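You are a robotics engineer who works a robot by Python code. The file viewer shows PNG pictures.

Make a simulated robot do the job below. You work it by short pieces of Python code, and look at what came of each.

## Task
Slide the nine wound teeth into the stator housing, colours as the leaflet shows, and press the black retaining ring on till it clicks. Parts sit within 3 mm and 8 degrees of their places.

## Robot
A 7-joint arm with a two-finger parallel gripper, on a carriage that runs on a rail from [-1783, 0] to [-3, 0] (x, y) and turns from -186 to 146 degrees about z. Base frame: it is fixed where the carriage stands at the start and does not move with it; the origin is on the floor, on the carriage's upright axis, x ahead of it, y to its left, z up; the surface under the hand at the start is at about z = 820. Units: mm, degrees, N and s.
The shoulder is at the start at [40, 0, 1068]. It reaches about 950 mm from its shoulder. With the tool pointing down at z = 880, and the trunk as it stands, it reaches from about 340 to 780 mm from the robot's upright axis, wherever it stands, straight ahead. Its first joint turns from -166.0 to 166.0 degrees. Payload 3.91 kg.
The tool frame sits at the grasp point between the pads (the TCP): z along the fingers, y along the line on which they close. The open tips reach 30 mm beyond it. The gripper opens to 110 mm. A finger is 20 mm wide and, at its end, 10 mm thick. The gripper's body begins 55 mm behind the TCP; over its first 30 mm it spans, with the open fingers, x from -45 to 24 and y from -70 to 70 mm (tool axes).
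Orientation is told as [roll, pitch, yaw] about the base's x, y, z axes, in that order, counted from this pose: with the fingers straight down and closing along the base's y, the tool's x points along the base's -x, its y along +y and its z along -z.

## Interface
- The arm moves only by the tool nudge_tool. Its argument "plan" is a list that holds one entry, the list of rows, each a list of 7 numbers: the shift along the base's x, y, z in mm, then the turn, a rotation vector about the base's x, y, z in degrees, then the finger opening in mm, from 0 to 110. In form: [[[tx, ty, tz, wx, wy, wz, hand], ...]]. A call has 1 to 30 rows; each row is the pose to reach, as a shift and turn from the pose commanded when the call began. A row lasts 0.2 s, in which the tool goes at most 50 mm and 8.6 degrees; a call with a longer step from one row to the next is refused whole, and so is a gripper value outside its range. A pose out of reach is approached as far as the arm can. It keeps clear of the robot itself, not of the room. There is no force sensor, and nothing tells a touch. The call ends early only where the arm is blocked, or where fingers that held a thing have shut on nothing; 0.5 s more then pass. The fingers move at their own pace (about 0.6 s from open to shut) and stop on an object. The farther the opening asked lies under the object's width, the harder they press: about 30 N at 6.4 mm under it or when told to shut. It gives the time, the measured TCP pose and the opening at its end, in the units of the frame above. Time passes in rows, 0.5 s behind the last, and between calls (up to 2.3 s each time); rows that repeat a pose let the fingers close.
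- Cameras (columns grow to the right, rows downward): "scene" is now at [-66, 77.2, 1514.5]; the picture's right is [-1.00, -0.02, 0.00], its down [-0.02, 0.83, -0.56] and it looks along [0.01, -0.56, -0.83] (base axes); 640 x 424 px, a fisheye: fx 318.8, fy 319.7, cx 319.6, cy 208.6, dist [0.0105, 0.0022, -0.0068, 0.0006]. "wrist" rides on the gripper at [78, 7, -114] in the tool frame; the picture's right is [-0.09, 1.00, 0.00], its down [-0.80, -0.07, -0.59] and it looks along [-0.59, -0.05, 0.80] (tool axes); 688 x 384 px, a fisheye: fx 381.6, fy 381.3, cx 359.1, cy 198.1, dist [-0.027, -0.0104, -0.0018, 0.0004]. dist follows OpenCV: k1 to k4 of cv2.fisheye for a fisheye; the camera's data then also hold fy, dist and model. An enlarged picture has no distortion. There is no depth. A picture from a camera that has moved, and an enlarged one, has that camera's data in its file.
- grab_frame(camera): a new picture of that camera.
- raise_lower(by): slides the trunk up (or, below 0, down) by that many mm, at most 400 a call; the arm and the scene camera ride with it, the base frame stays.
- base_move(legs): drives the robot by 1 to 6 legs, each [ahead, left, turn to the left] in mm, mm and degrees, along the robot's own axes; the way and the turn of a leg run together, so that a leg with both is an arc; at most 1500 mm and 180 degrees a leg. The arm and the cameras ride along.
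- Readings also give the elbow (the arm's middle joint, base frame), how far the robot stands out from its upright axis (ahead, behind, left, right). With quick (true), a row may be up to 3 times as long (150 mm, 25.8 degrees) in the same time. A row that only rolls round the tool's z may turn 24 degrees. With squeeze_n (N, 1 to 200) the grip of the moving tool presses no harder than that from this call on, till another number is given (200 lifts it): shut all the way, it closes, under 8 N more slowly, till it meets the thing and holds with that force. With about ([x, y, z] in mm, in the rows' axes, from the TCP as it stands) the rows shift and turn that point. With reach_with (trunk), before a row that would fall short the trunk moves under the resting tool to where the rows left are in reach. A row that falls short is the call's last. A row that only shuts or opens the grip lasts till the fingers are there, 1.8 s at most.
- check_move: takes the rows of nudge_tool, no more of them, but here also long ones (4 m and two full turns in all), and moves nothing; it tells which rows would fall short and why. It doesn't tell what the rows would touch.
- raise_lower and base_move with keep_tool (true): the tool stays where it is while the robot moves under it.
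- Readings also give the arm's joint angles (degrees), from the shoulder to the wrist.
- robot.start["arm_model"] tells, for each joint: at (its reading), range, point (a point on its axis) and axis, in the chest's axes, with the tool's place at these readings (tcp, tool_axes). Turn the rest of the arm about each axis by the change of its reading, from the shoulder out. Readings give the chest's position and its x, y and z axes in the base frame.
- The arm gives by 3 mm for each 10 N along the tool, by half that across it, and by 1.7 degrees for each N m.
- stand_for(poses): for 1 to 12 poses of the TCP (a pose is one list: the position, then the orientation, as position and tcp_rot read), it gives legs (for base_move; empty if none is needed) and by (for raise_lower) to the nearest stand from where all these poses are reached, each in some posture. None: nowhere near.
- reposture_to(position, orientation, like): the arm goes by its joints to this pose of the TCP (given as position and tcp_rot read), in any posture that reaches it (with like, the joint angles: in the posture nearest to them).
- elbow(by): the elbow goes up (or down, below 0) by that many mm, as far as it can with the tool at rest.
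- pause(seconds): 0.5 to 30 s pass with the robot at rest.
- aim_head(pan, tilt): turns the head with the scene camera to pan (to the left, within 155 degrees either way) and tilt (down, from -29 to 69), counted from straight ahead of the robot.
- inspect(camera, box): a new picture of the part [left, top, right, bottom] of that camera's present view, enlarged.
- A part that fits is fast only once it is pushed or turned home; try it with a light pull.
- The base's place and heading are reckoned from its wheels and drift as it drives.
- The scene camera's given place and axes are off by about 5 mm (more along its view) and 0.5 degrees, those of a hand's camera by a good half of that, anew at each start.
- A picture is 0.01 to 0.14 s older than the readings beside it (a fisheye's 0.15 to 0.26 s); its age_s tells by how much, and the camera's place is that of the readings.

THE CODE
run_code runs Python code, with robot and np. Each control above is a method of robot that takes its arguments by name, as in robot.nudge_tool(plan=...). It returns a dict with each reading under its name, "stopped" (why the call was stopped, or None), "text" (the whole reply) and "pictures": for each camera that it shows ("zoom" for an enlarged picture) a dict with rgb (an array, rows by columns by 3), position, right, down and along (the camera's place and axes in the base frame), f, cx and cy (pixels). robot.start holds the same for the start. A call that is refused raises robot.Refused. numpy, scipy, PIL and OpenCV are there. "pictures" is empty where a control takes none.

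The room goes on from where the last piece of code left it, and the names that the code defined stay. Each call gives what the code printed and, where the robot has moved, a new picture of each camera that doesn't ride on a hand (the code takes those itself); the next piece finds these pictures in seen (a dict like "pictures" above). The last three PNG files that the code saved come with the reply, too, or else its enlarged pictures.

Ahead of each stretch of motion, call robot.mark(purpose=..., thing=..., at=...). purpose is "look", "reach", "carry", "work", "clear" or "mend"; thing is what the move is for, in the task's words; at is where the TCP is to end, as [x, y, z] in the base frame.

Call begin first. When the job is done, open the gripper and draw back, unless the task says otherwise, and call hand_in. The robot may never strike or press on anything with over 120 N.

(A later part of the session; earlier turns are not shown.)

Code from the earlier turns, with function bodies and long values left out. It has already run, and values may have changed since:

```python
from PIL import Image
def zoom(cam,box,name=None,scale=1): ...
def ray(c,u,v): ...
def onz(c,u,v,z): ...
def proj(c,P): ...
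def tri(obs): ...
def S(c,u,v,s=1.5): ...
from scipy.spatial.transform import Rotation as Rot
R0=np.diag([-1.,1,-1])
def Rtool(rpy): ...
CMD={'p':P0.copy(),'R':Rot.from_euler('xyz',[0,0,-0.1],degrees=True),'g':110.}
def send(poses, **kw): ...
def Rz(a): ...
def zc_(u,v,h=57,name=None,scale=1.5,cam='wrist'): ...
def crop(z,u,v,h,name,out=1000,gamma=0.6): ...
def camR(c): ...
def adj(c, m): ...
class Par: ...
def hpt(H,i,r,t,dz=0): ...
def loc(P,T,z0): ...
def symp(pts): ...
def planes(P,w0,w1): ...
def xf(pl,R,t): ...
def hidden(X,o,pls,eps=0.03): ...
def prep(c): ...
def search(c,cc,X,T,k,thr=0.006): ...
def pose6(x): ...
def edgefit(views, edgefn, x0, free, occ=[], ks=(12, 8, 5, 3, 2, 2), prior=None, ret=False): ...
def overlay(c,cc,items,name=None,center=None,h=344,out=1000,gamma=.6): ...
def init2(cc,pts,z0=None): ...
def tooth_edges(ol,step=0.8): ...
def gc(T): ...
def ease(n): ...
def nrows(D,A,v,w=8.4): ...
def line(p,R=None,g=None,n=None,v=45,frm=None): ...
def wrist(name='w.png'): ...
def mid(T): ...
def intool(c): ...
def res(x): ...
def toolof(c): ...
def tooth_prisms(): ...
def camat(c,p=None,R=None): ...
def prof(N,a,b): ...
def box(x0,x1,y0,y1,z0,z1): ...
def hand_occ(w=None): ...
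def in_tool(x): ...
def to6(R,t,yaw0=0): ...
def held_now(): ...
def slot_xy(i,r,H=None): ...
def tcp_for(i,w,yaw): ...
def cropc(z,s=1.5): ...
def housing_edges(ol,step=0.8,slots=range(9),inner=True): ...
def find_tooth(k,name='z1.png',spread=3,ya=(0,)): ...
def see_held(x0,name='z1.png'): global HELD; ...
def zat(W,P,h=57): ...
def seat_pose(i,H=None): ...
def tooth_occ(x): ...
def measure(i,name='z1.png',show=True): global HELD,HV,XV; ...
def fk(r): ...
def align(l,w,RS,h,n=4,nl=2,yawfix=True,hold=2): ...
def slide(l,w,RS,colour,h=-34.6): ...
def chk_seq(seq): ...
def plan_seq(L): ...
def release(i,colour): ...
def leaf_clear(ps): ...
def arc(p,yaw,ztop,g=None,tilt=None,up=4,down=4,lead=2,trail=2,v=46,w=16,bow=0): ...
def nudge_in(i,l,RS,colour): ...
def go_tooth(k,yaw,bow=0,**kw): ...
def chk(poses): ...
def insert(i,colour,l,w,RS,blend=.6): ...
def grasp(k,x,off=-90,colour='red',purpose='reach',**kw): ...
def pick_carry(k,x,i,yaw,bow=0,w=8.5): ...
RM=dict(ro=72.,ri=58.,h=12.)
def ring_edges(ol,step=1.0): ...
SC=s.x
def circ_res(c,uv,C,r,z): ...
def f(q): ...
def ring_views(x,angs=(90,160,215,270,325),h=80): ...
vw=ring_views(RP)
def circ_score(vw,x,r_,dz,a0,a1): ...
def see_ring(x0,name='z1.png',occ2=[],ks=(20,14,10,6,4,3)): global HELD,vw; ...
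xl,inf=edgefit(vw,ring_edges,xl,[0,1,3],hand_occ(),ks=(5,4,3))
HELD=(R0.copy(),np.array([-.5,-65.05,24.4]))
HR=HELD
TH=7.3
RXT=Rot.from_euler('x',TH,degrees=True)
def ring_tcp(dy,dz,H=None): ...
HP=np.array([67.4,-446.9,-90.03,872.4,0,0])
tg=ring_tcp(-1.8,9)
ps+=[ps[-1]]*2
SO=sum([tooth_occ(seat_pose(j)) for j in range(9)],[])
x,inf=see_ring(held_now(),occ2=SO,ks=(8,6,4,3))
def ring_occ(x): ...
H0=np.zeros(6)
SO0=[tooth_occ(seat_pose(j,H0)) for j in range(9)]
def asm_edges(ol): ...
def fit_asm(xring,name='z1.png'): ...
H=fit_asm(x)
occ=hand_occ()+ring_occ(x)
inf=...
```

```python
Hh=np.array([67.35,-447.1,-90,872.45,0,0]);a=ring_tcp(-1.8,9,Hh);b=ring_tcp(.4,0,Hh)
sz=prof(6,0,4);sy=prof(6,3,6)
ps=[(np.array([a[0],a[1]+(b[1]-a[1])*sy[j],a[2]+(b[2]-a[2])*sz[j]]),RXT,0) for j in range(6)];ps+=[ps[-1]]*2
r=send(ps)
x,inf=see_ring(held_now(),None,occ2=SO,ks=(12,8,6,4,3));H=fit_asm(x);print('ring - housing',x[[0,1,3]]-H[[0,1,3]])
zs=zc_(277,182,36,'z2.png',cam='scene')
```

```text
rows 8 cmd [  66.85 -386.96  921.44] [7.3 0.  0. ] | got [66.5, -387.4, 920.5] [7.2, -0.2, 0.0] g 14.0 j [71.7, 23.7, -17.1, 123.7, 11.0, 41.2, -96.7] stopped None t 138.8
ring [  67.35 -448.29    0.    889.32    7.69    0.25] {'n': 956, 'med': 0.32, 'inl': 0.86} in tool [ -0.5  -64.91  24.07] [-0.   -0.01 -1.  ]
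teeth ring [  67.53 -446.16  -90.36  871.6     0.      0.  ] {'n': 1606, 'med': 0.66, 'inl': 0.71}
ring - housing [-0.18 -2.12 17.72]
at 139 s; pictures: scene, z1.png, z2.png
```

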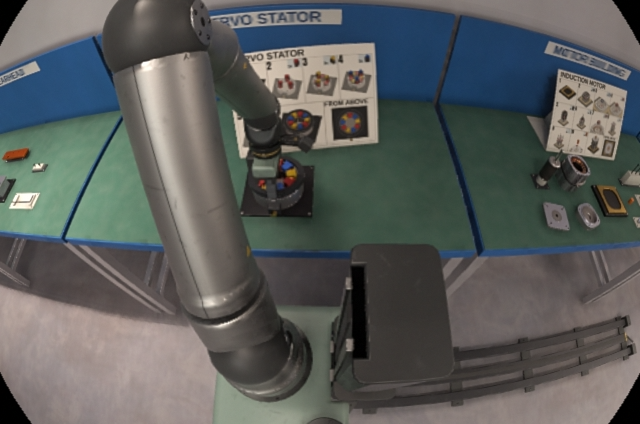

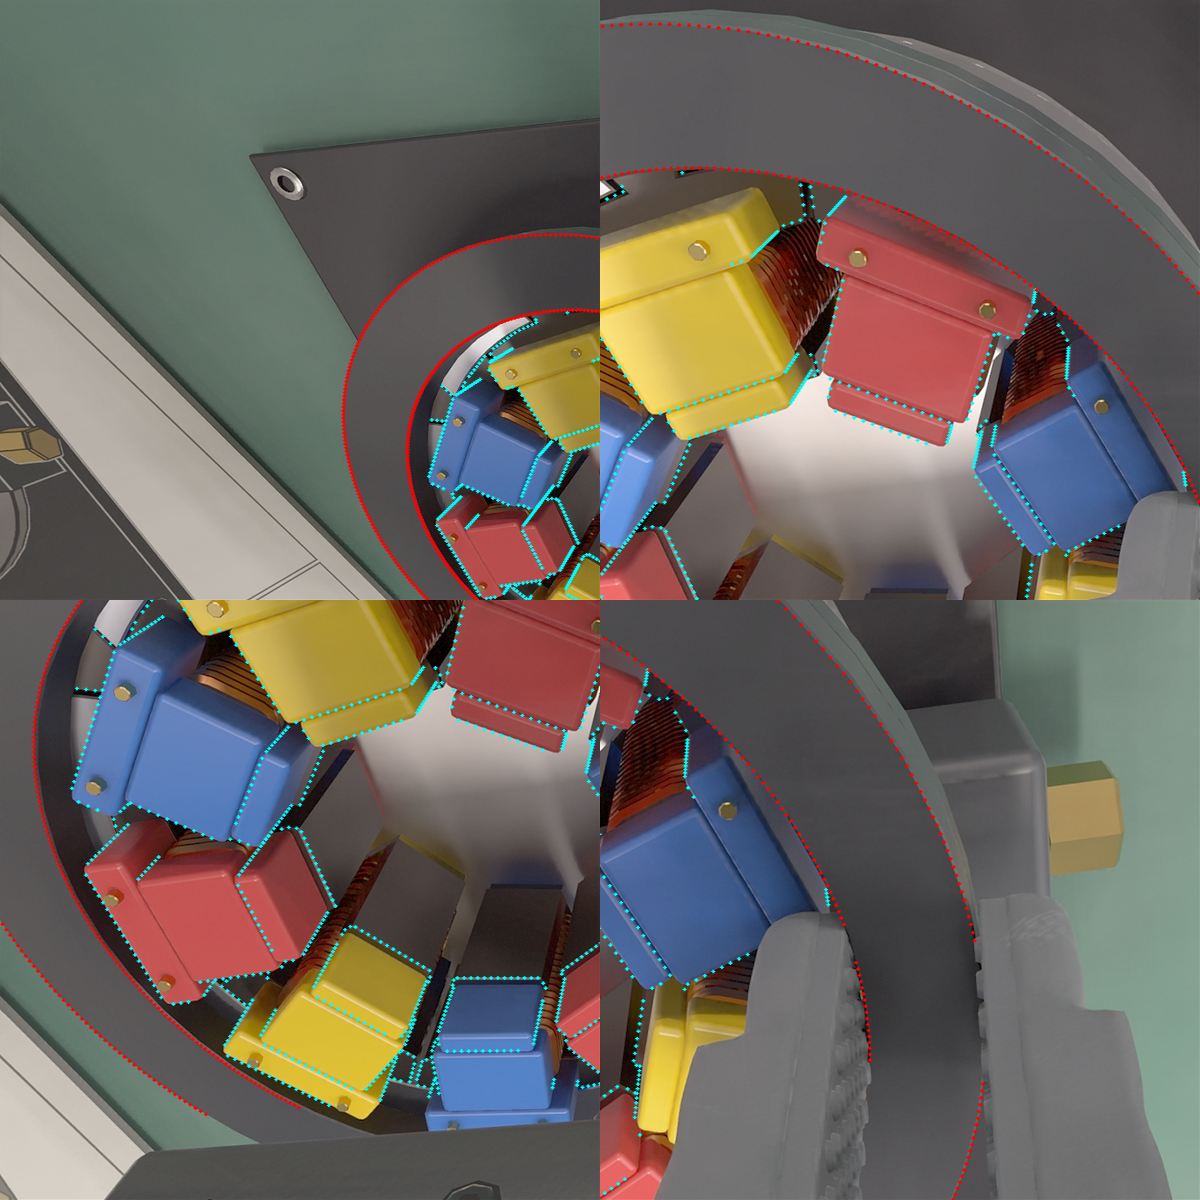

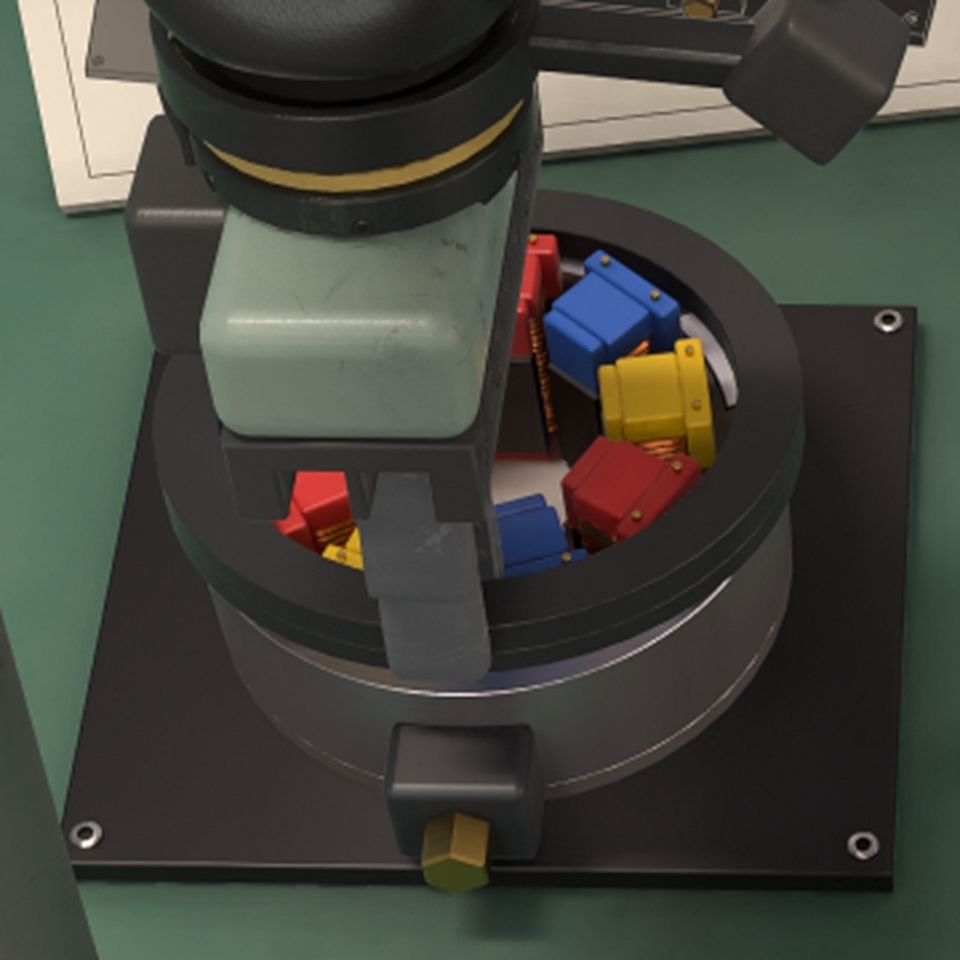

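```python
p=CMD['p']+[0,.8,0]
robot.mark(purpose='clear',thing='black retaining ring',at=list(map(float,p+[0,0,4])))
r=send([(p,RXT,0),(p,RXT,0),(p,RXT,26),(p+[0,0,2],RXT,26),(p+[0,0,4],RXT,26),(p+[0,0,4],RXT,26)])
RSEAT=np.array([67.4,-447,0,880.4,0,0])
x,inf=see_ring(RSEAT+[0,0,0,2,1,0],None,occ2=SO,ks=(25,20,12,8,6,4,3));H=fit_asm(x);print('ring - housing',x[[0,1,3]]-H[[0,1,3]])
zs=zc_(277,182,36,'z2.png',cam='scene');ZS=[zs]
```

```text
rows 6 cmd [  66.85 -386.16  925.44] [7.3 0.  0. ] | got [67.5, -385.2, 924.7] [7.4, -0.2, 0.0] g 26.0 j [71.5, 23.2, -17.2, 123.7, 10.7, 42.0, -96.4] stopped None t 140.4
ring [  67.88 -447.61    0.    881.68    0.02    0.31] {'n': 1063, 'med': 0.37, 'inl': 0.87} in tool [ -1.03 -66.52  35.59] [-0.01  0.13 -0.99]
teeth ring [  67.33 -447.34  -90.24  872.81    0.      0.  ] {'n': 1760, 'med': 0.65, 'inl': 0.68}
ring - housing [ 0.55 -0.27  8.87]
at 140 s; pictures: scene, z1.png, z2.png
```

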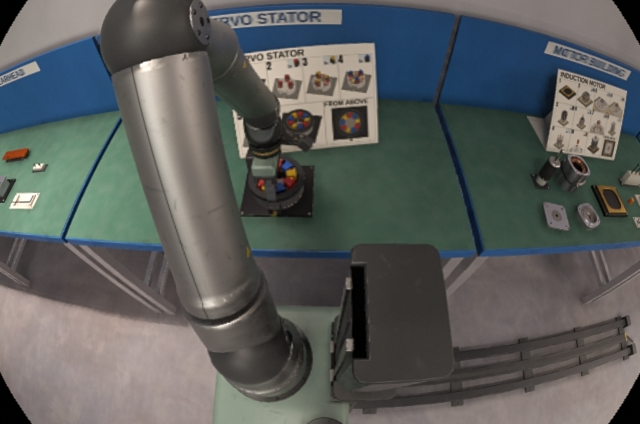

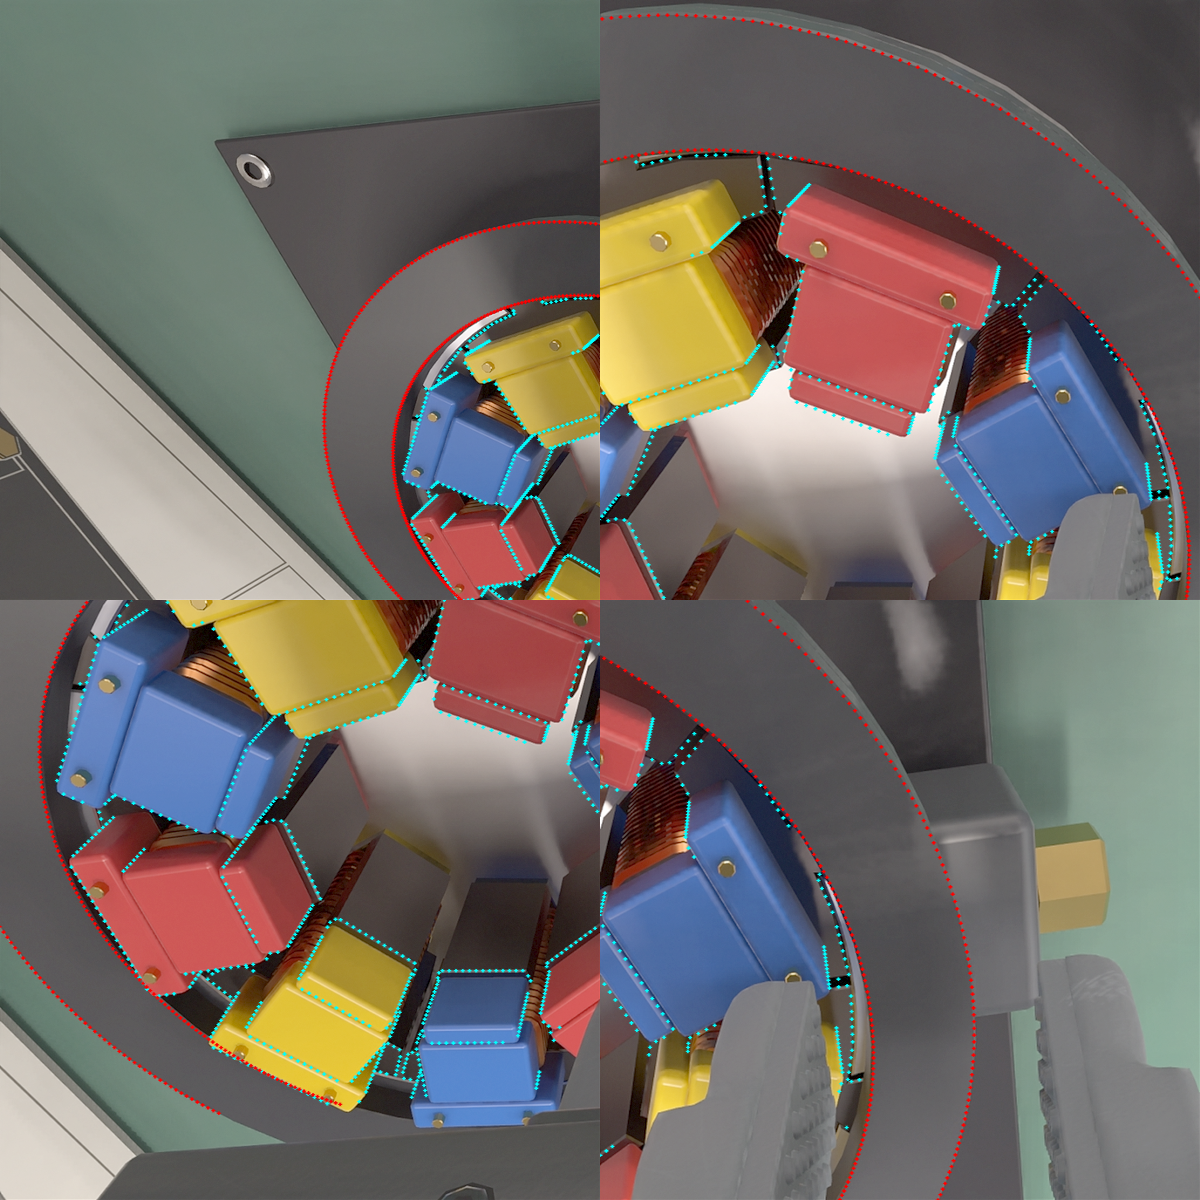

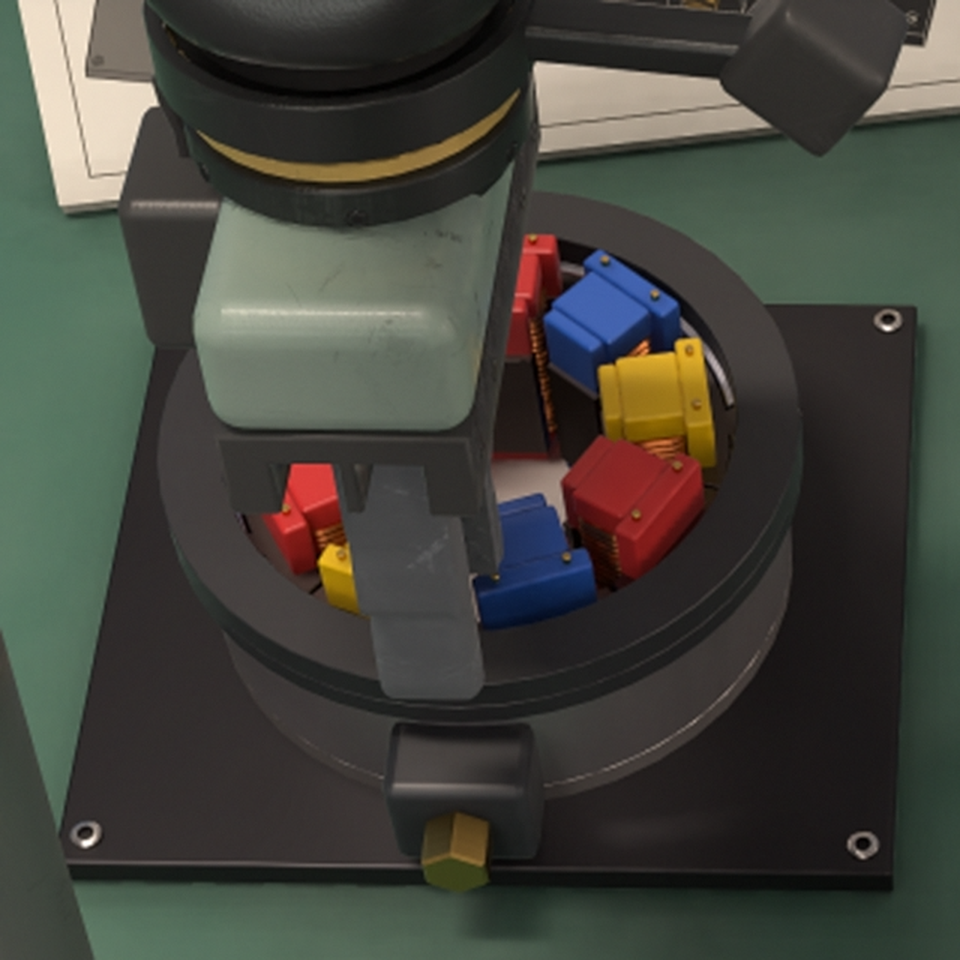

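```python
tg=np.array([67.45,-446.5,924.5])
robot.mark(purpose='reach',thing='black retaining ring',at=[67.45,-446.5,911.5])
ps=line(tg,Rz(0),110,n=5);ps=[(p+[0,0,3*np.sin(np.pi*(j+1)/5)],R,g) for j,(p,R,g) in enumerate(ps)];ps=[(p,R,gg) for (p,R,_),gg in zip(ps,(34,56,84,110,110))]
print([round(float(min((p+R.as_matrix()@R0@[0,s*(g/2+11),30])[2] for s in(-1,1))),1) for p,R,g in ps])
r=send(ps+[ps[-1]]*2)
W=wrist()
def ring_views(x,angs=None,h=80):
    W=wrist(None);R,t=pose6(x);vw=[]
    for a in (85,145,215,275,0):
        u,v=proj(camat(W),R@[58*np.cos(np.radians(a)),58*np.sin(np.radians(a)),0]+t)[0];c=zc_(np.clip(u,h,688-h),np.clip(v,h,170),h);vw.append((c,camat(c)))
    return vw
x,inf=see_ring(RSEAT+[0,0,0,1,0,0],None,occ2=SO,ks=(16,12,8,6,4,3));H=fit_asm(x);print('ring - housing',x[[0,1,3]]-H[[0,1,3]])
ZS.append(zc_(277,182,36,'z2.png',cam='scene'))
```

```text
[894.1, 894.8, 895.5, 895.7, 894.5]
rows 7 cmd [  67.45 -446.5   924.5 ] [0. 0. 0.] | got [67.3, -445.6, 925.0] [0.0, 0.0, -0.1] g 110.0 j [72.7, 26.7, -16.5, 117.2, 12.0, 37.6, -97.0] stopped None t 142.0
ring [  67.91 -447.5     0.    881.01    0.1     0.32] {'n': 776, 'med': 0.52, 'inl': 0.77} in tool [-0.46 -1.   43.49] [-0.01 -0.   -1.  ]
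teeth ring [  67.33 -447.4   -90.17  872.2     0.      0.  ] {'n': 1920, 'med': 0.77, 'inl': 0.59}
ring - housing [ 0.59 -0.1   8.8 ]
at 142 s; pictures: scene, w.png, z1.png, z2.png
```

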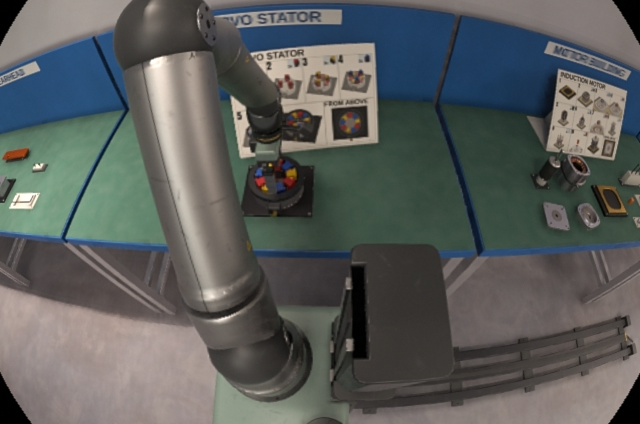

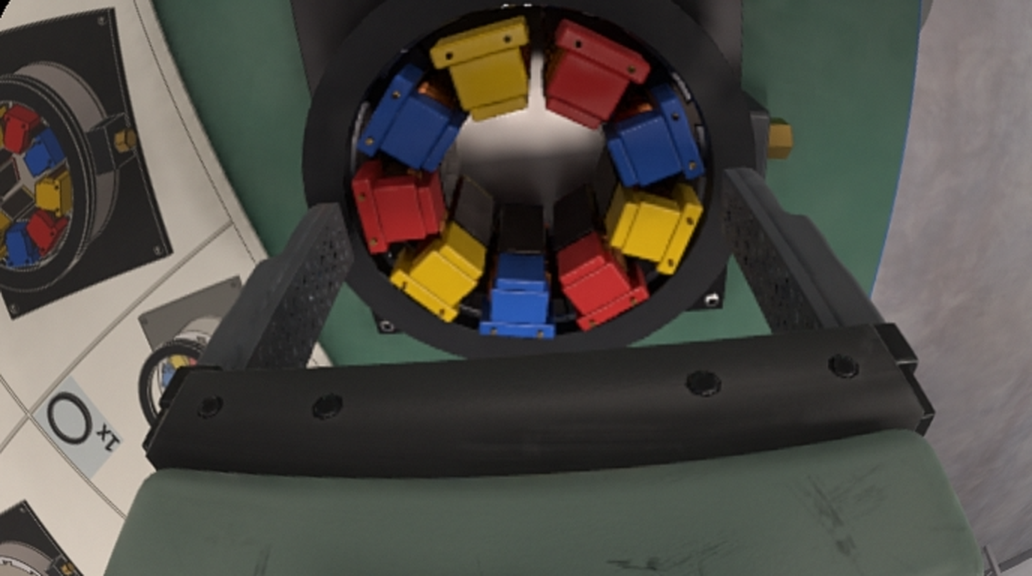

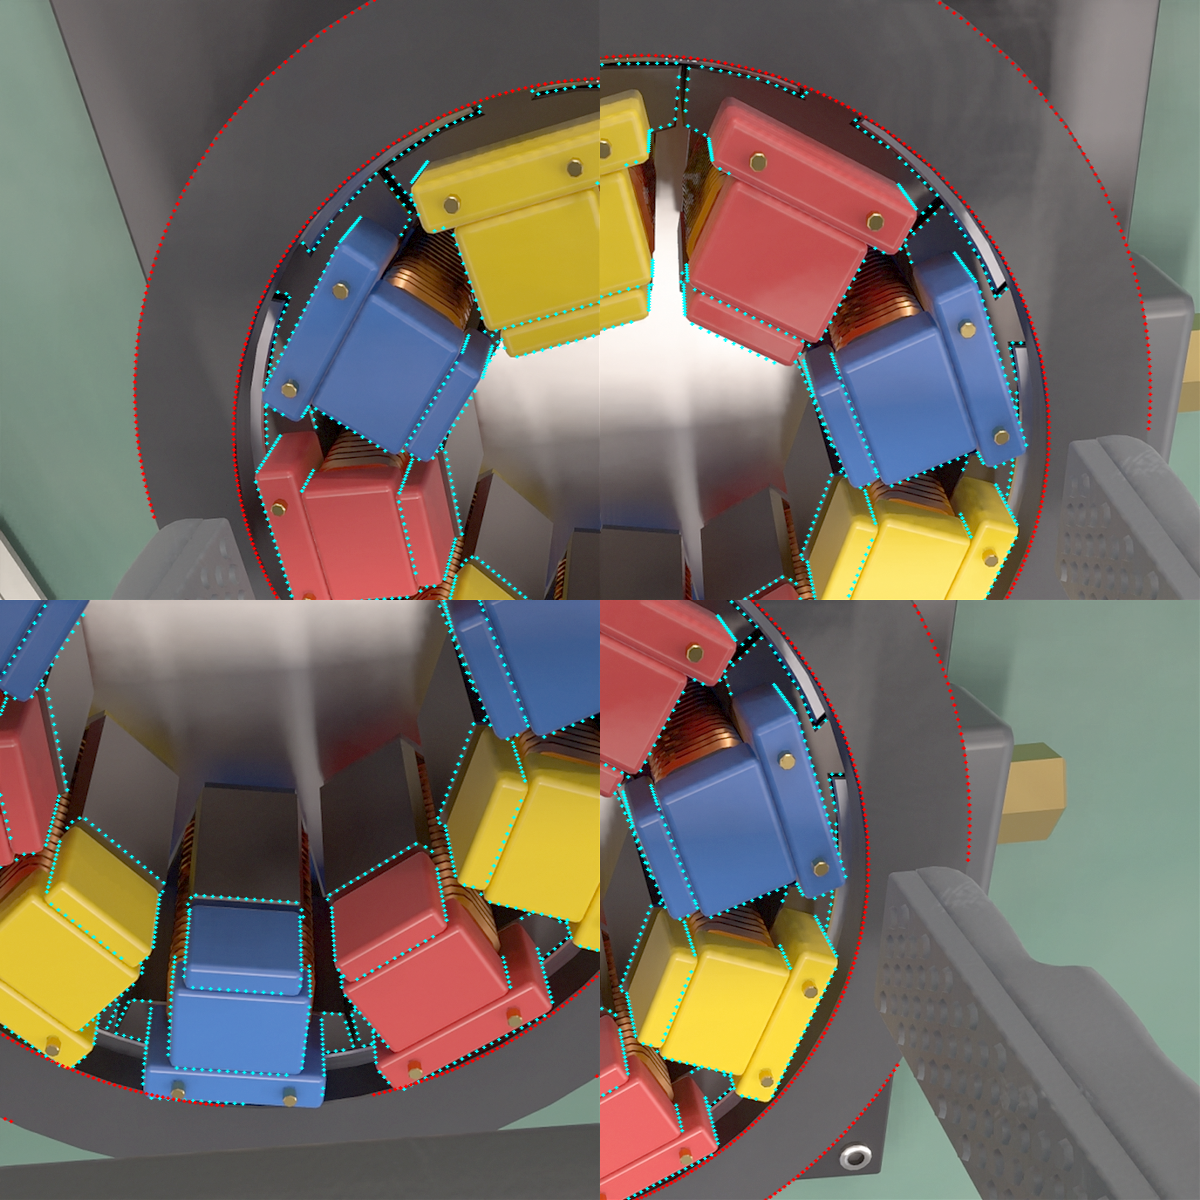

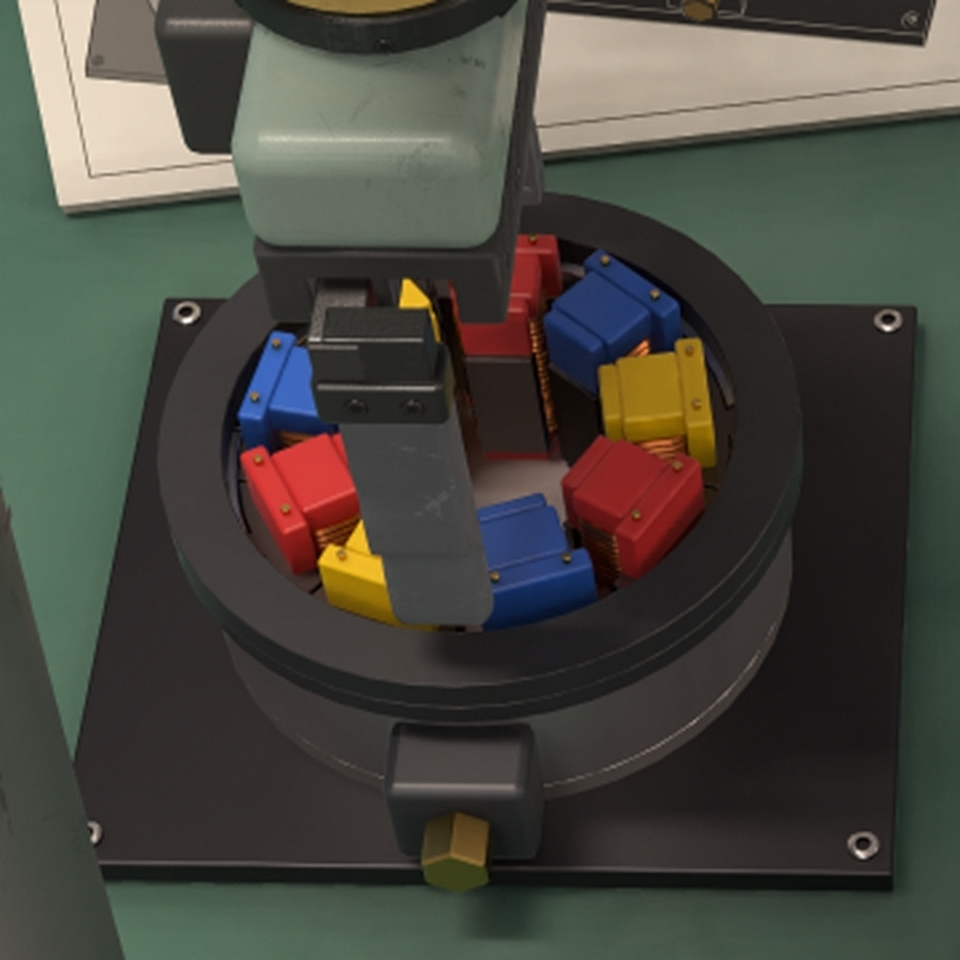

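```python
robot.mark(purpose='work',thing='black retaining ring',at=[67.45,-446.7,910.])
zz=[922,917,913,910.5,908,905.5,903,900.5,899,899,899]
r=send([(np.array([67.45,-446.7,z_]),Rz(0),110) for z_ in zz]);print(r['text'])
ZS.append(zc_(277,182,36,'z2.png',cam='scene'))
def ring_scene(z,z_ref=None):
    cc=adj(z,SC);a=np.radians(np.r_[np.arange(0,70,1.),np.arange(110,235,1.)])
    E=(np.c_[72.3*np.cos(a),72.3*np.sin(a),0*a],np.c_[-np.sin(a),np.cos(a),0*a],np.array(['ro']*len(a)))
    E=(np.vstack([E[0],E[0]*58.3/72.3]),np.vstack([E[1]]*2),np.r_[E[2],E[2]])
    return edgefit([(z,cc)],lambda ol:E,np.array([67.4,-447.05,0,881,0,0]),[0,3],SO,ks=(5,4,3,2))
for z in ZS: print(ring_scene(z))
W=wrist()
a_,b_=ZS[1]['rgb'],ZS[2]['rgb'];g_=lambda im:(255*(im.mean(2)/255)**.5).astype(np.uint8)
Image.fromarray(np.dstack([g_(a_),g_(b_),g_(b_)])[100:560,80:560]).resize((1200,1150),Image.BICUBIC).save('z1.png')
```

```text
rows 11 cmd [  67.45 -446.7   899.  ] [0. 0. 0.] | got [67.0, -446.2, 910.9] [0.0, 0.0, -0.1] g 110.0 j [73.4, 28.5, -15.8, 117.3, 12.8, 35.9, -97.7] stopped None t 144.2
clock: 144.2
position: [67.0, -446.2, 910.9]
tcp_rot: [0.0, 0.0, -0.1]
grip_width: 110.0
joint angles: [73.4, 28.5, -15.8, 117.3, 12.8, 35.9, -97.7]
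elbow: [90.1, -207.0, 1384.0]
joints allow a turn about the tool's z of: [310.0, -130.0]
trunk travel left (down, up): [-513.0, 77.0]
robot x, y, heading: [-1.5, 0.4, -0.1]
stands out: [209.0, 1993.0, 221.0, 516.0]
chest position: [-0.5, -0.1, 1067.5]
chest axes: [[1.0, 0.0, 0.0003], [0.0, 1.0, -0.0013], [-0.0003, 0.0013, 1.0]]
head pan, tilt: [-88.8, 56.2]
(array([  67.73, -447.05,    0.  ,  881.87,    0.  ,    0.  ]), {'n': 384, 'med': 0.4, 'inl': 0.89})
(array([  67.81, -447.05,    0.  ,  881.9 ,    0.  ,    0.  ]), {'n': 386, 'med': 0.4, 'inl': 0.85})
(array([  67.69, -447.05,    0.  ,  880.53,    0.  ,    0.  ]), {'n': 381, 'med': 0.42, 'inl': 0.86})
at 144 s; pictures: scene, z2.png, w.png, z1.png
```

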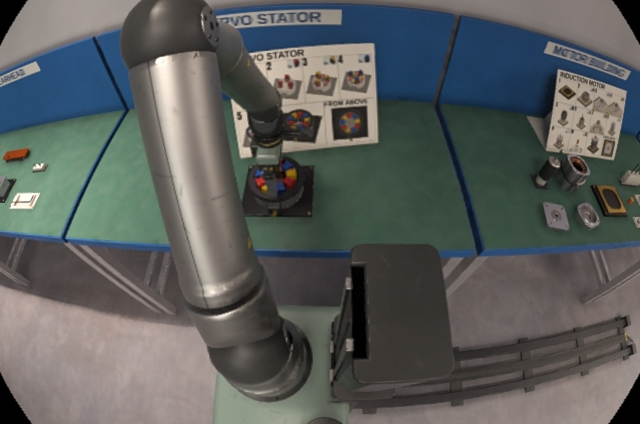

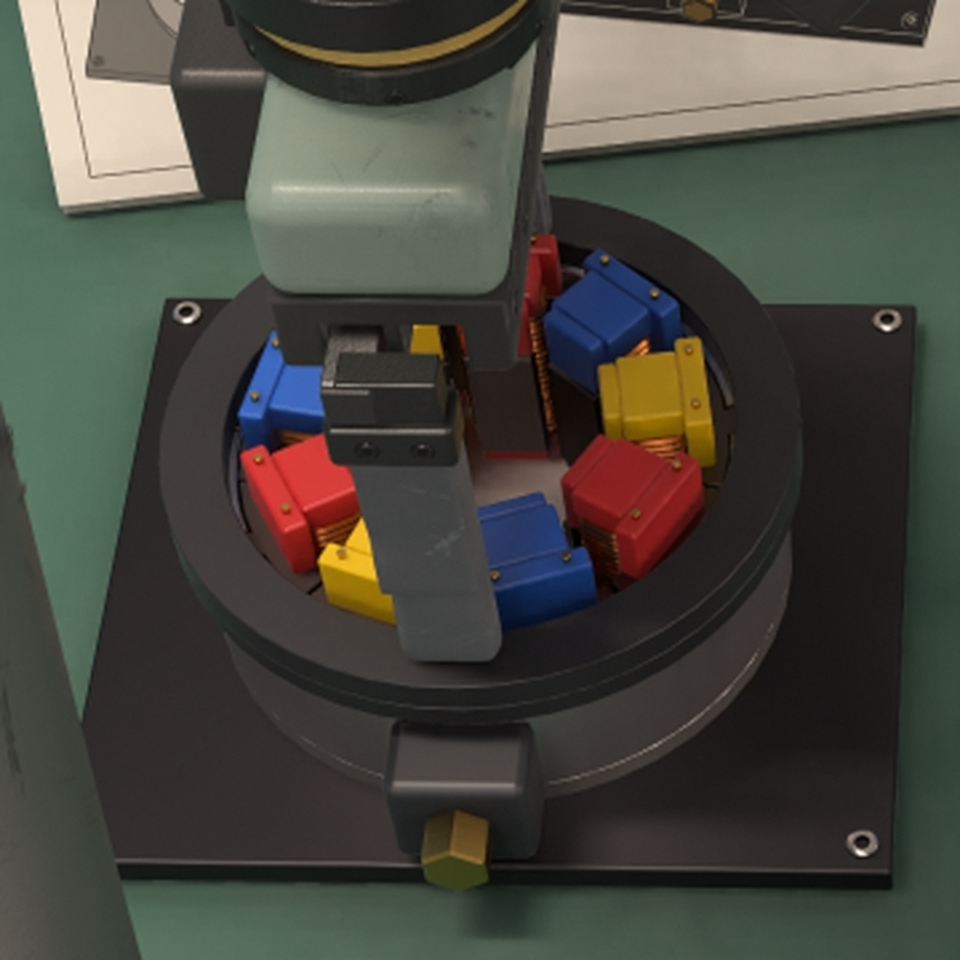

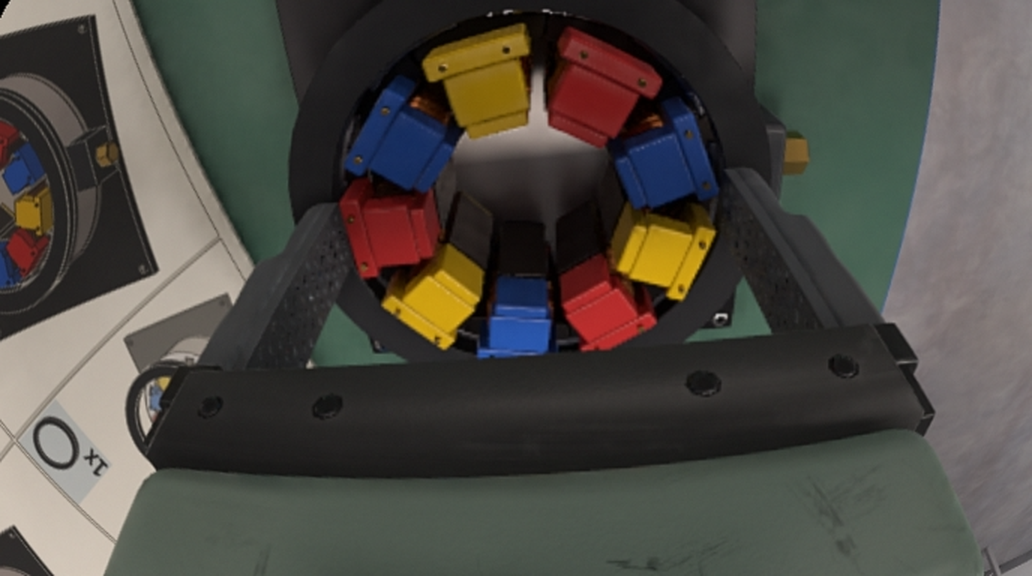

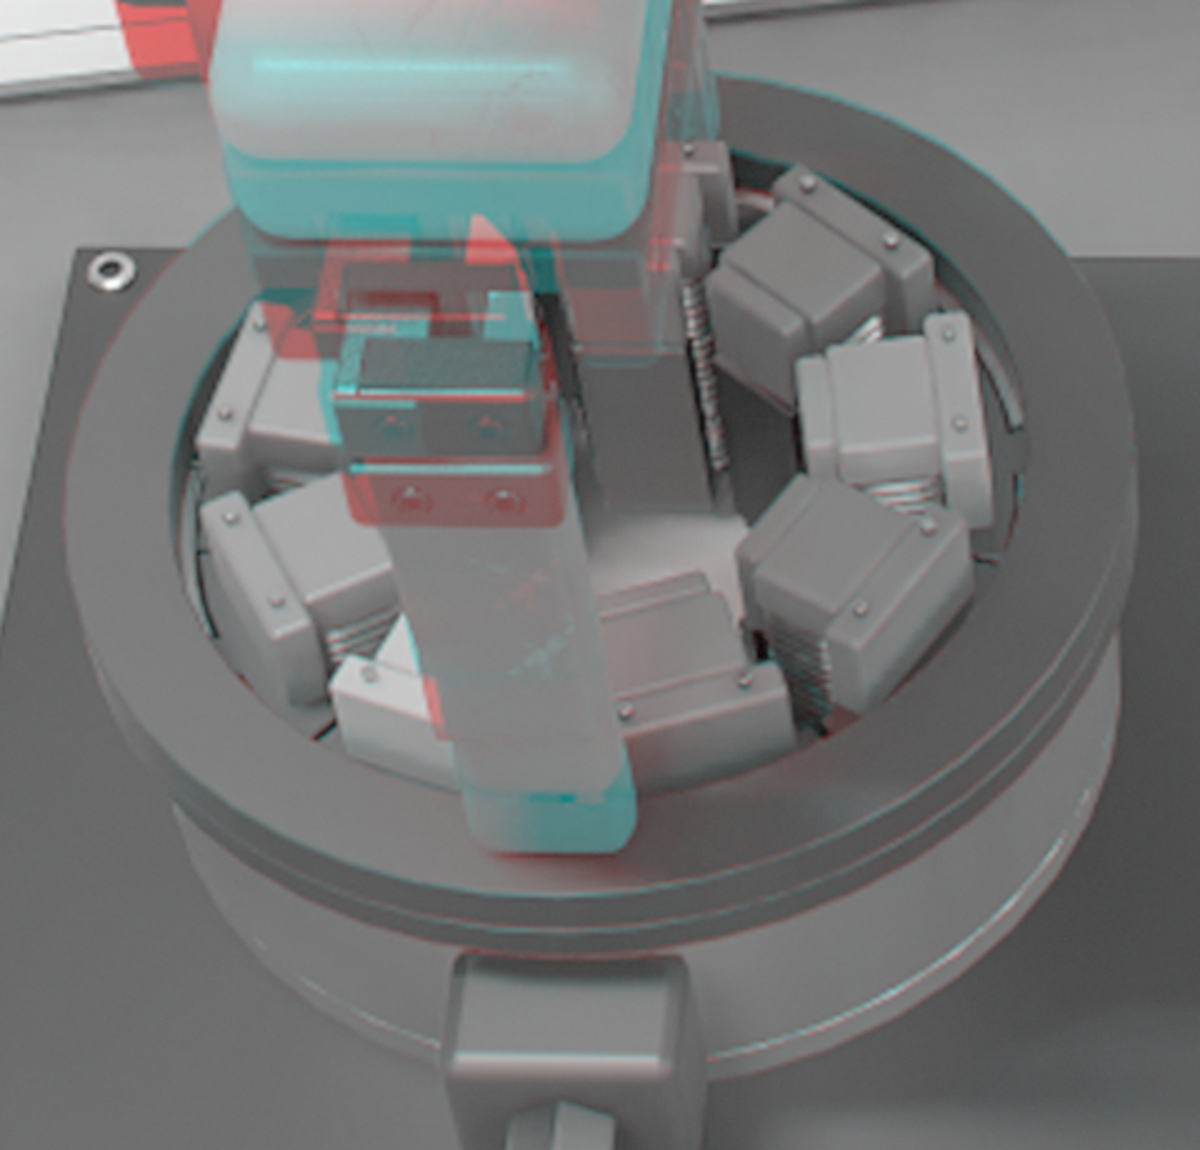

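```python
robot.mark(purpose='clear',thing='black retaining ring',at=[67.45,-446.7,926.])
ps=line([67.45,-446.7,926],n=4);r=send(ps+[ps[-1]]*2)
ZS.append(zc_(277,182,36,'z2.png',cam='scene'));print(ring_scene(ZS[-1]))
x,inf=see_ring(RSEAT,None,occ2=SO,ks=(16,12,8,6,4,3));H=fit_asm(x);print('ring - housing',x[[0,1,3]]-H[[0,1,3]])
a_,b_=ZS[1]['rgb'],ZS[3]['rgb']
Image.fromarray(np.dstack([g_(a_),g_(b_),g_(b_)])[100:560,80:560]).resize((1200,1150),Image.BICUBIC).save('z3.png')
```

```text
rows 6 cmd [  67.45 -446.7   926.  ] [0. 0. 0.] | got [66.3, -445.8, 926.4] [0.0, 0.0, -0.1] g 110.0 j [72.9, 26.5, -16.4, 117.0, 11.8, 38.0, -97.0] stopped None t 145.5
(array([  67.81, -447.05,    0.  ,  880.85,    0.  ,    0.  ]), {'n': 382, 'med': 0.43, 'inl': 0.85})
ring [  68.61 -446.68    0.    879.32    0.08    0.16] {'n': 777, 'med': 0.47, 'inl': 0.82} in tool [-1.16  0.02 46.68] [-0. -0. -1.]
teeth ring [  68.02 -446.63  -90.12  871.66    0.      0.  ] {'n': 1961, 'med': 0.82, 'inl': 0.59}
ring - housing [ 0.6  -0.05  7.66]
at 146 s; pictures: scene, z2.png, z1.png, z3.png
```

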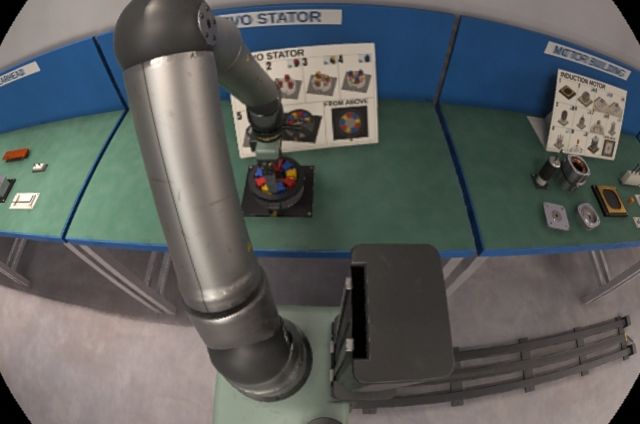

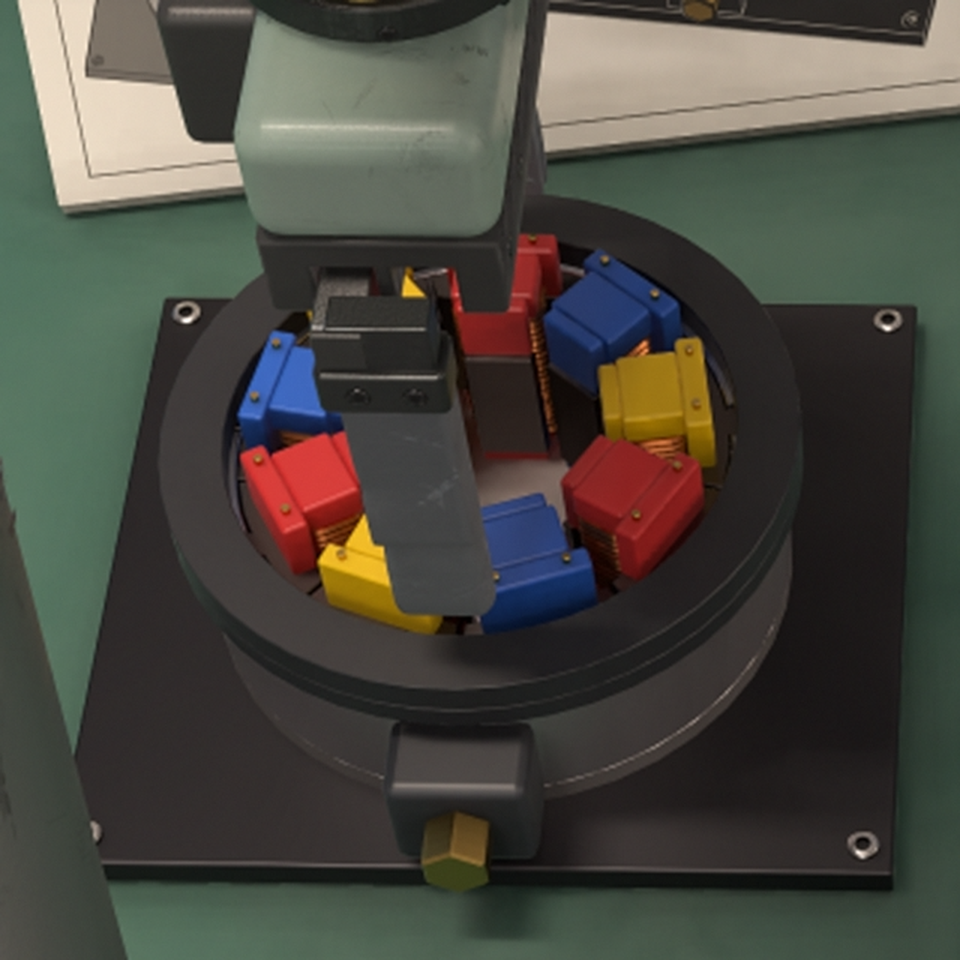

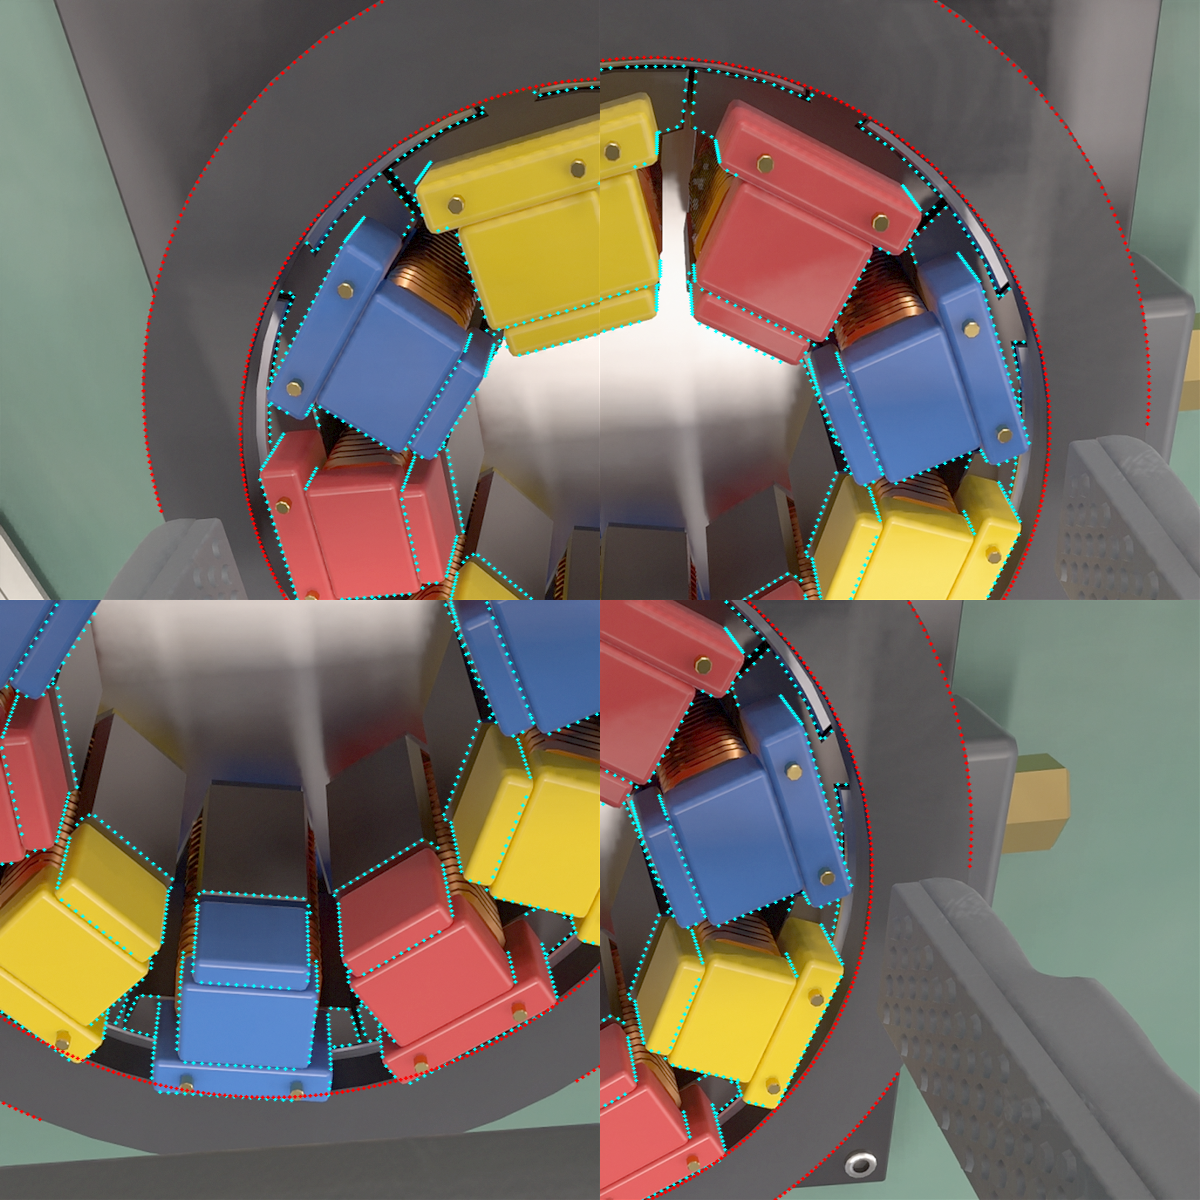

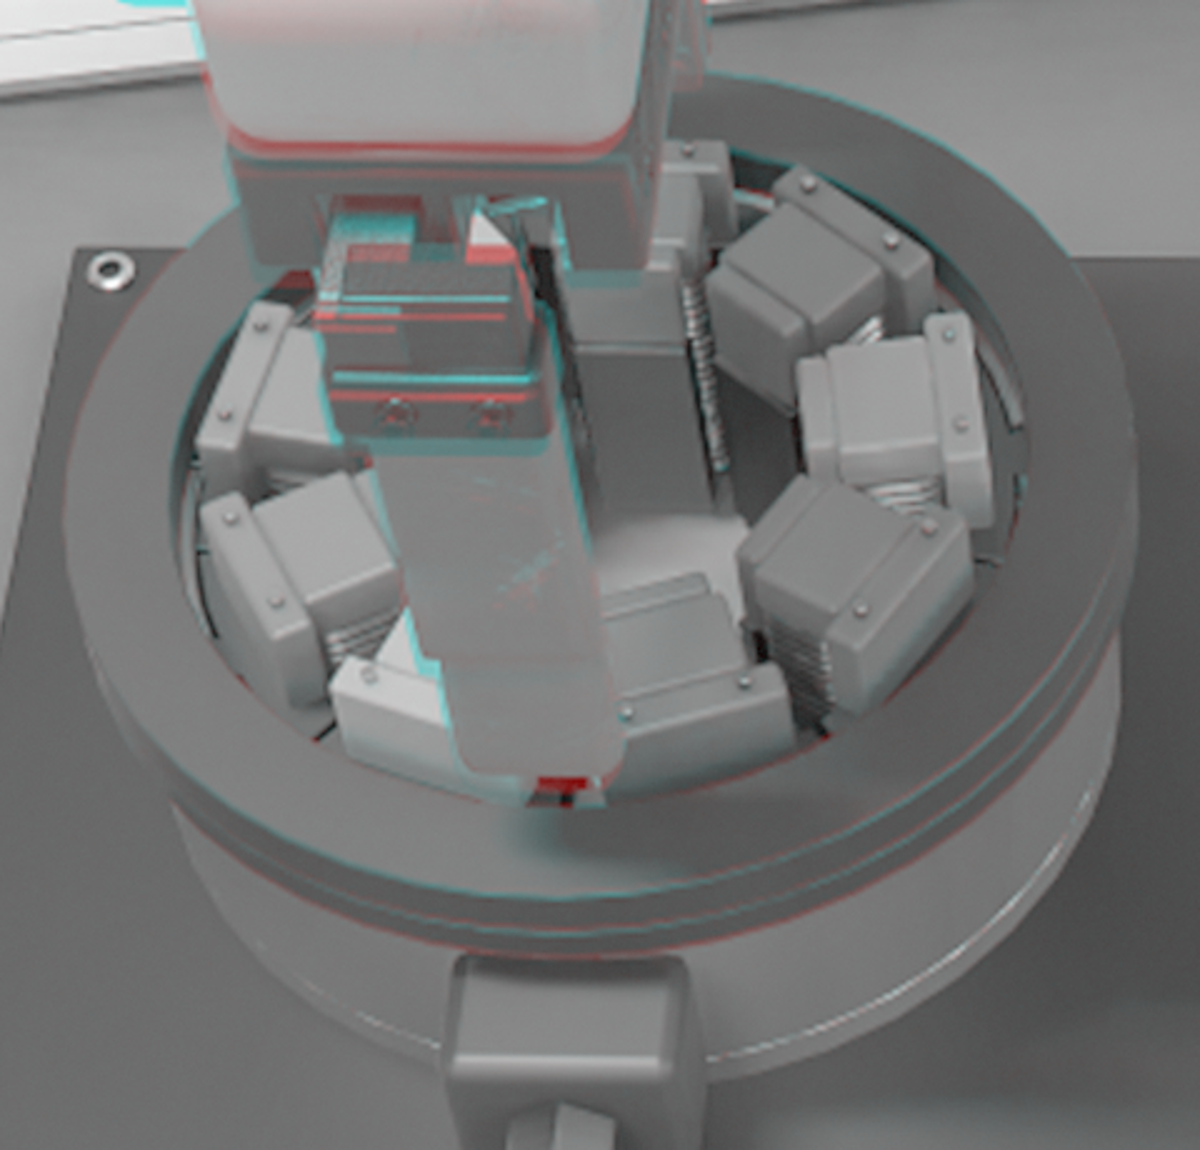

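```python
tg=np.array([6.3,-446.9,898.5])
robot.mark(purpose='reach',thing='black retaining ring',at=list(map(float,tg)))
ps=arc(tg,0,926,up=2,lead=0,trail=4,down=4,v=28);ps+=[ps[-1]];print(np.array([p for p,_,_ in ps]))
r=send(ps)
assert abs(r['position'][2]-898.5)<3
robot.mark(purpose='work',thing='black retaining ring',at=list(map(float,tg+[0,0,3])))
r=send([(tg,Rz(0),96)],squeeze_n=12)
ZS.append(zc_(277,182,36,None,cam='scene'));print(ring_scene(ZS[-1]))
x1,inf=see_ring(RSEAT,None,occ2=SO,ks=(20,16,12,8,6,4,3));H1=fit_asm(x1,None);print('ring - housing',x1[[0,1,3]]-H1[[0,1,3]])
r=send([(tg+[0,0,d],Rz(0),96) for d in(1,2,3,3,3)])
ZS.append(zc_(277,182,36,'z2.png',cam='scene'));print(ring_scene(ZS[-1]))
x2,inf=see_ring(RSEAT,None,occ2=SO,ks=(20,16,12,8,6,4,3));H2=fit_asm(x2,None);print('ring - housing',x2[[0,1,3]]-H2[[0,1,3]])
W=wrist()
a_,b_=ZS[3]['rgb'],ZS[-1]['rgb']
Image.fromarray(np.dstack([g_(a_),g_(b_),g_(b_)])[100:560,80:560]).resize((1200,1150),Image.BICUBIC).save('z3.png')
```

```text
[[  59.56 -446.73  926.  ]
 [  36.61 -446.8   926.  ]
 [  13.86 -446.88  926.  ]
 [   6.3  -446.9   926.  ]
 [   6.3  -446.9   922.45]
 [   6.3  -446.9   912.13]
 [   6.3  -446.9   901.9 ]
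 [   6.3  -446.9   898.5 ]
 [   6.3  -446.9   898.5 ]]
rows 9 cmd [   6.3 -446.9  898.5] [0. 0. 0.] | got [5.5, -447.2, 898.4] [0.0, 0.0, -0.1] g 110.0 j [81.5, 29.8, -15.5, 117.4, 13.5, 34.5, -106.1] stopped None t 147.4
rows 1 cmd [   6.3 -446.9  898.5] [0. 0. 0.] | got [3.9, -447.1, 899.2] [0.2, 0.3, -0.2] g 96.9 j [81.5, 29.9, -15.6, 117.3, 13.3, 34.6, -106.1] stopped None t 148.4
(array([  67.48, -447.05,    0.  ,  880.07,    0.  ,    0.  ]), {'n': 241, 'med': 0.51, 'inl': 0.81})
ring [  67.84 -446.59    0.    883.98   -0.25   -2.73] {'n': 598, 'med': 0.45, 'inl': 0.83} in tool [-61.54   0.31  14.52] [ 0.05  0.   -1.  ]
teeth ring [  68.17 -446.66  -90.13  871.3     0.      0.  ] {'n': 371, 'med': 0.82, 'inl': 0.57}
ring - housing [-0.34  0.06 12.68]
rows 5 cmd [   6.3 -446.9  901.5] [0. 0. 0.] | got [3.7, -447.3, 900.6] [-0.2, 0.2, 0.3] g 95.7 j [81.5, 29.5, -15.6, 117.6, 13.2, 34.3, -106.3] stopped None t 149.5
(array([  68.22, -447.05,    0.  ,  880.12,    0.  ,    0.  ]), {'n': 242, 'med': 0.52, 'inl': 0.79})
ring [  55.69 -442.99    0.    917.78   13.02  -15.52] {'n': 474, 'med': 0.68, 'inl': 0.66} in tool [-49.39   3.91 -16.28] [ 0.27 -0.22 -0.94]
teeth ring [  69.1  -446.7   -90.42  872.67    0.      0.  ] {'n': 375, 'med': 0.62, 'inl': 0.67}
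ring - housing [-13.41   3.71  45.11]
at 150 s; pictures: scene, z2.png, w.png, z3.png
```

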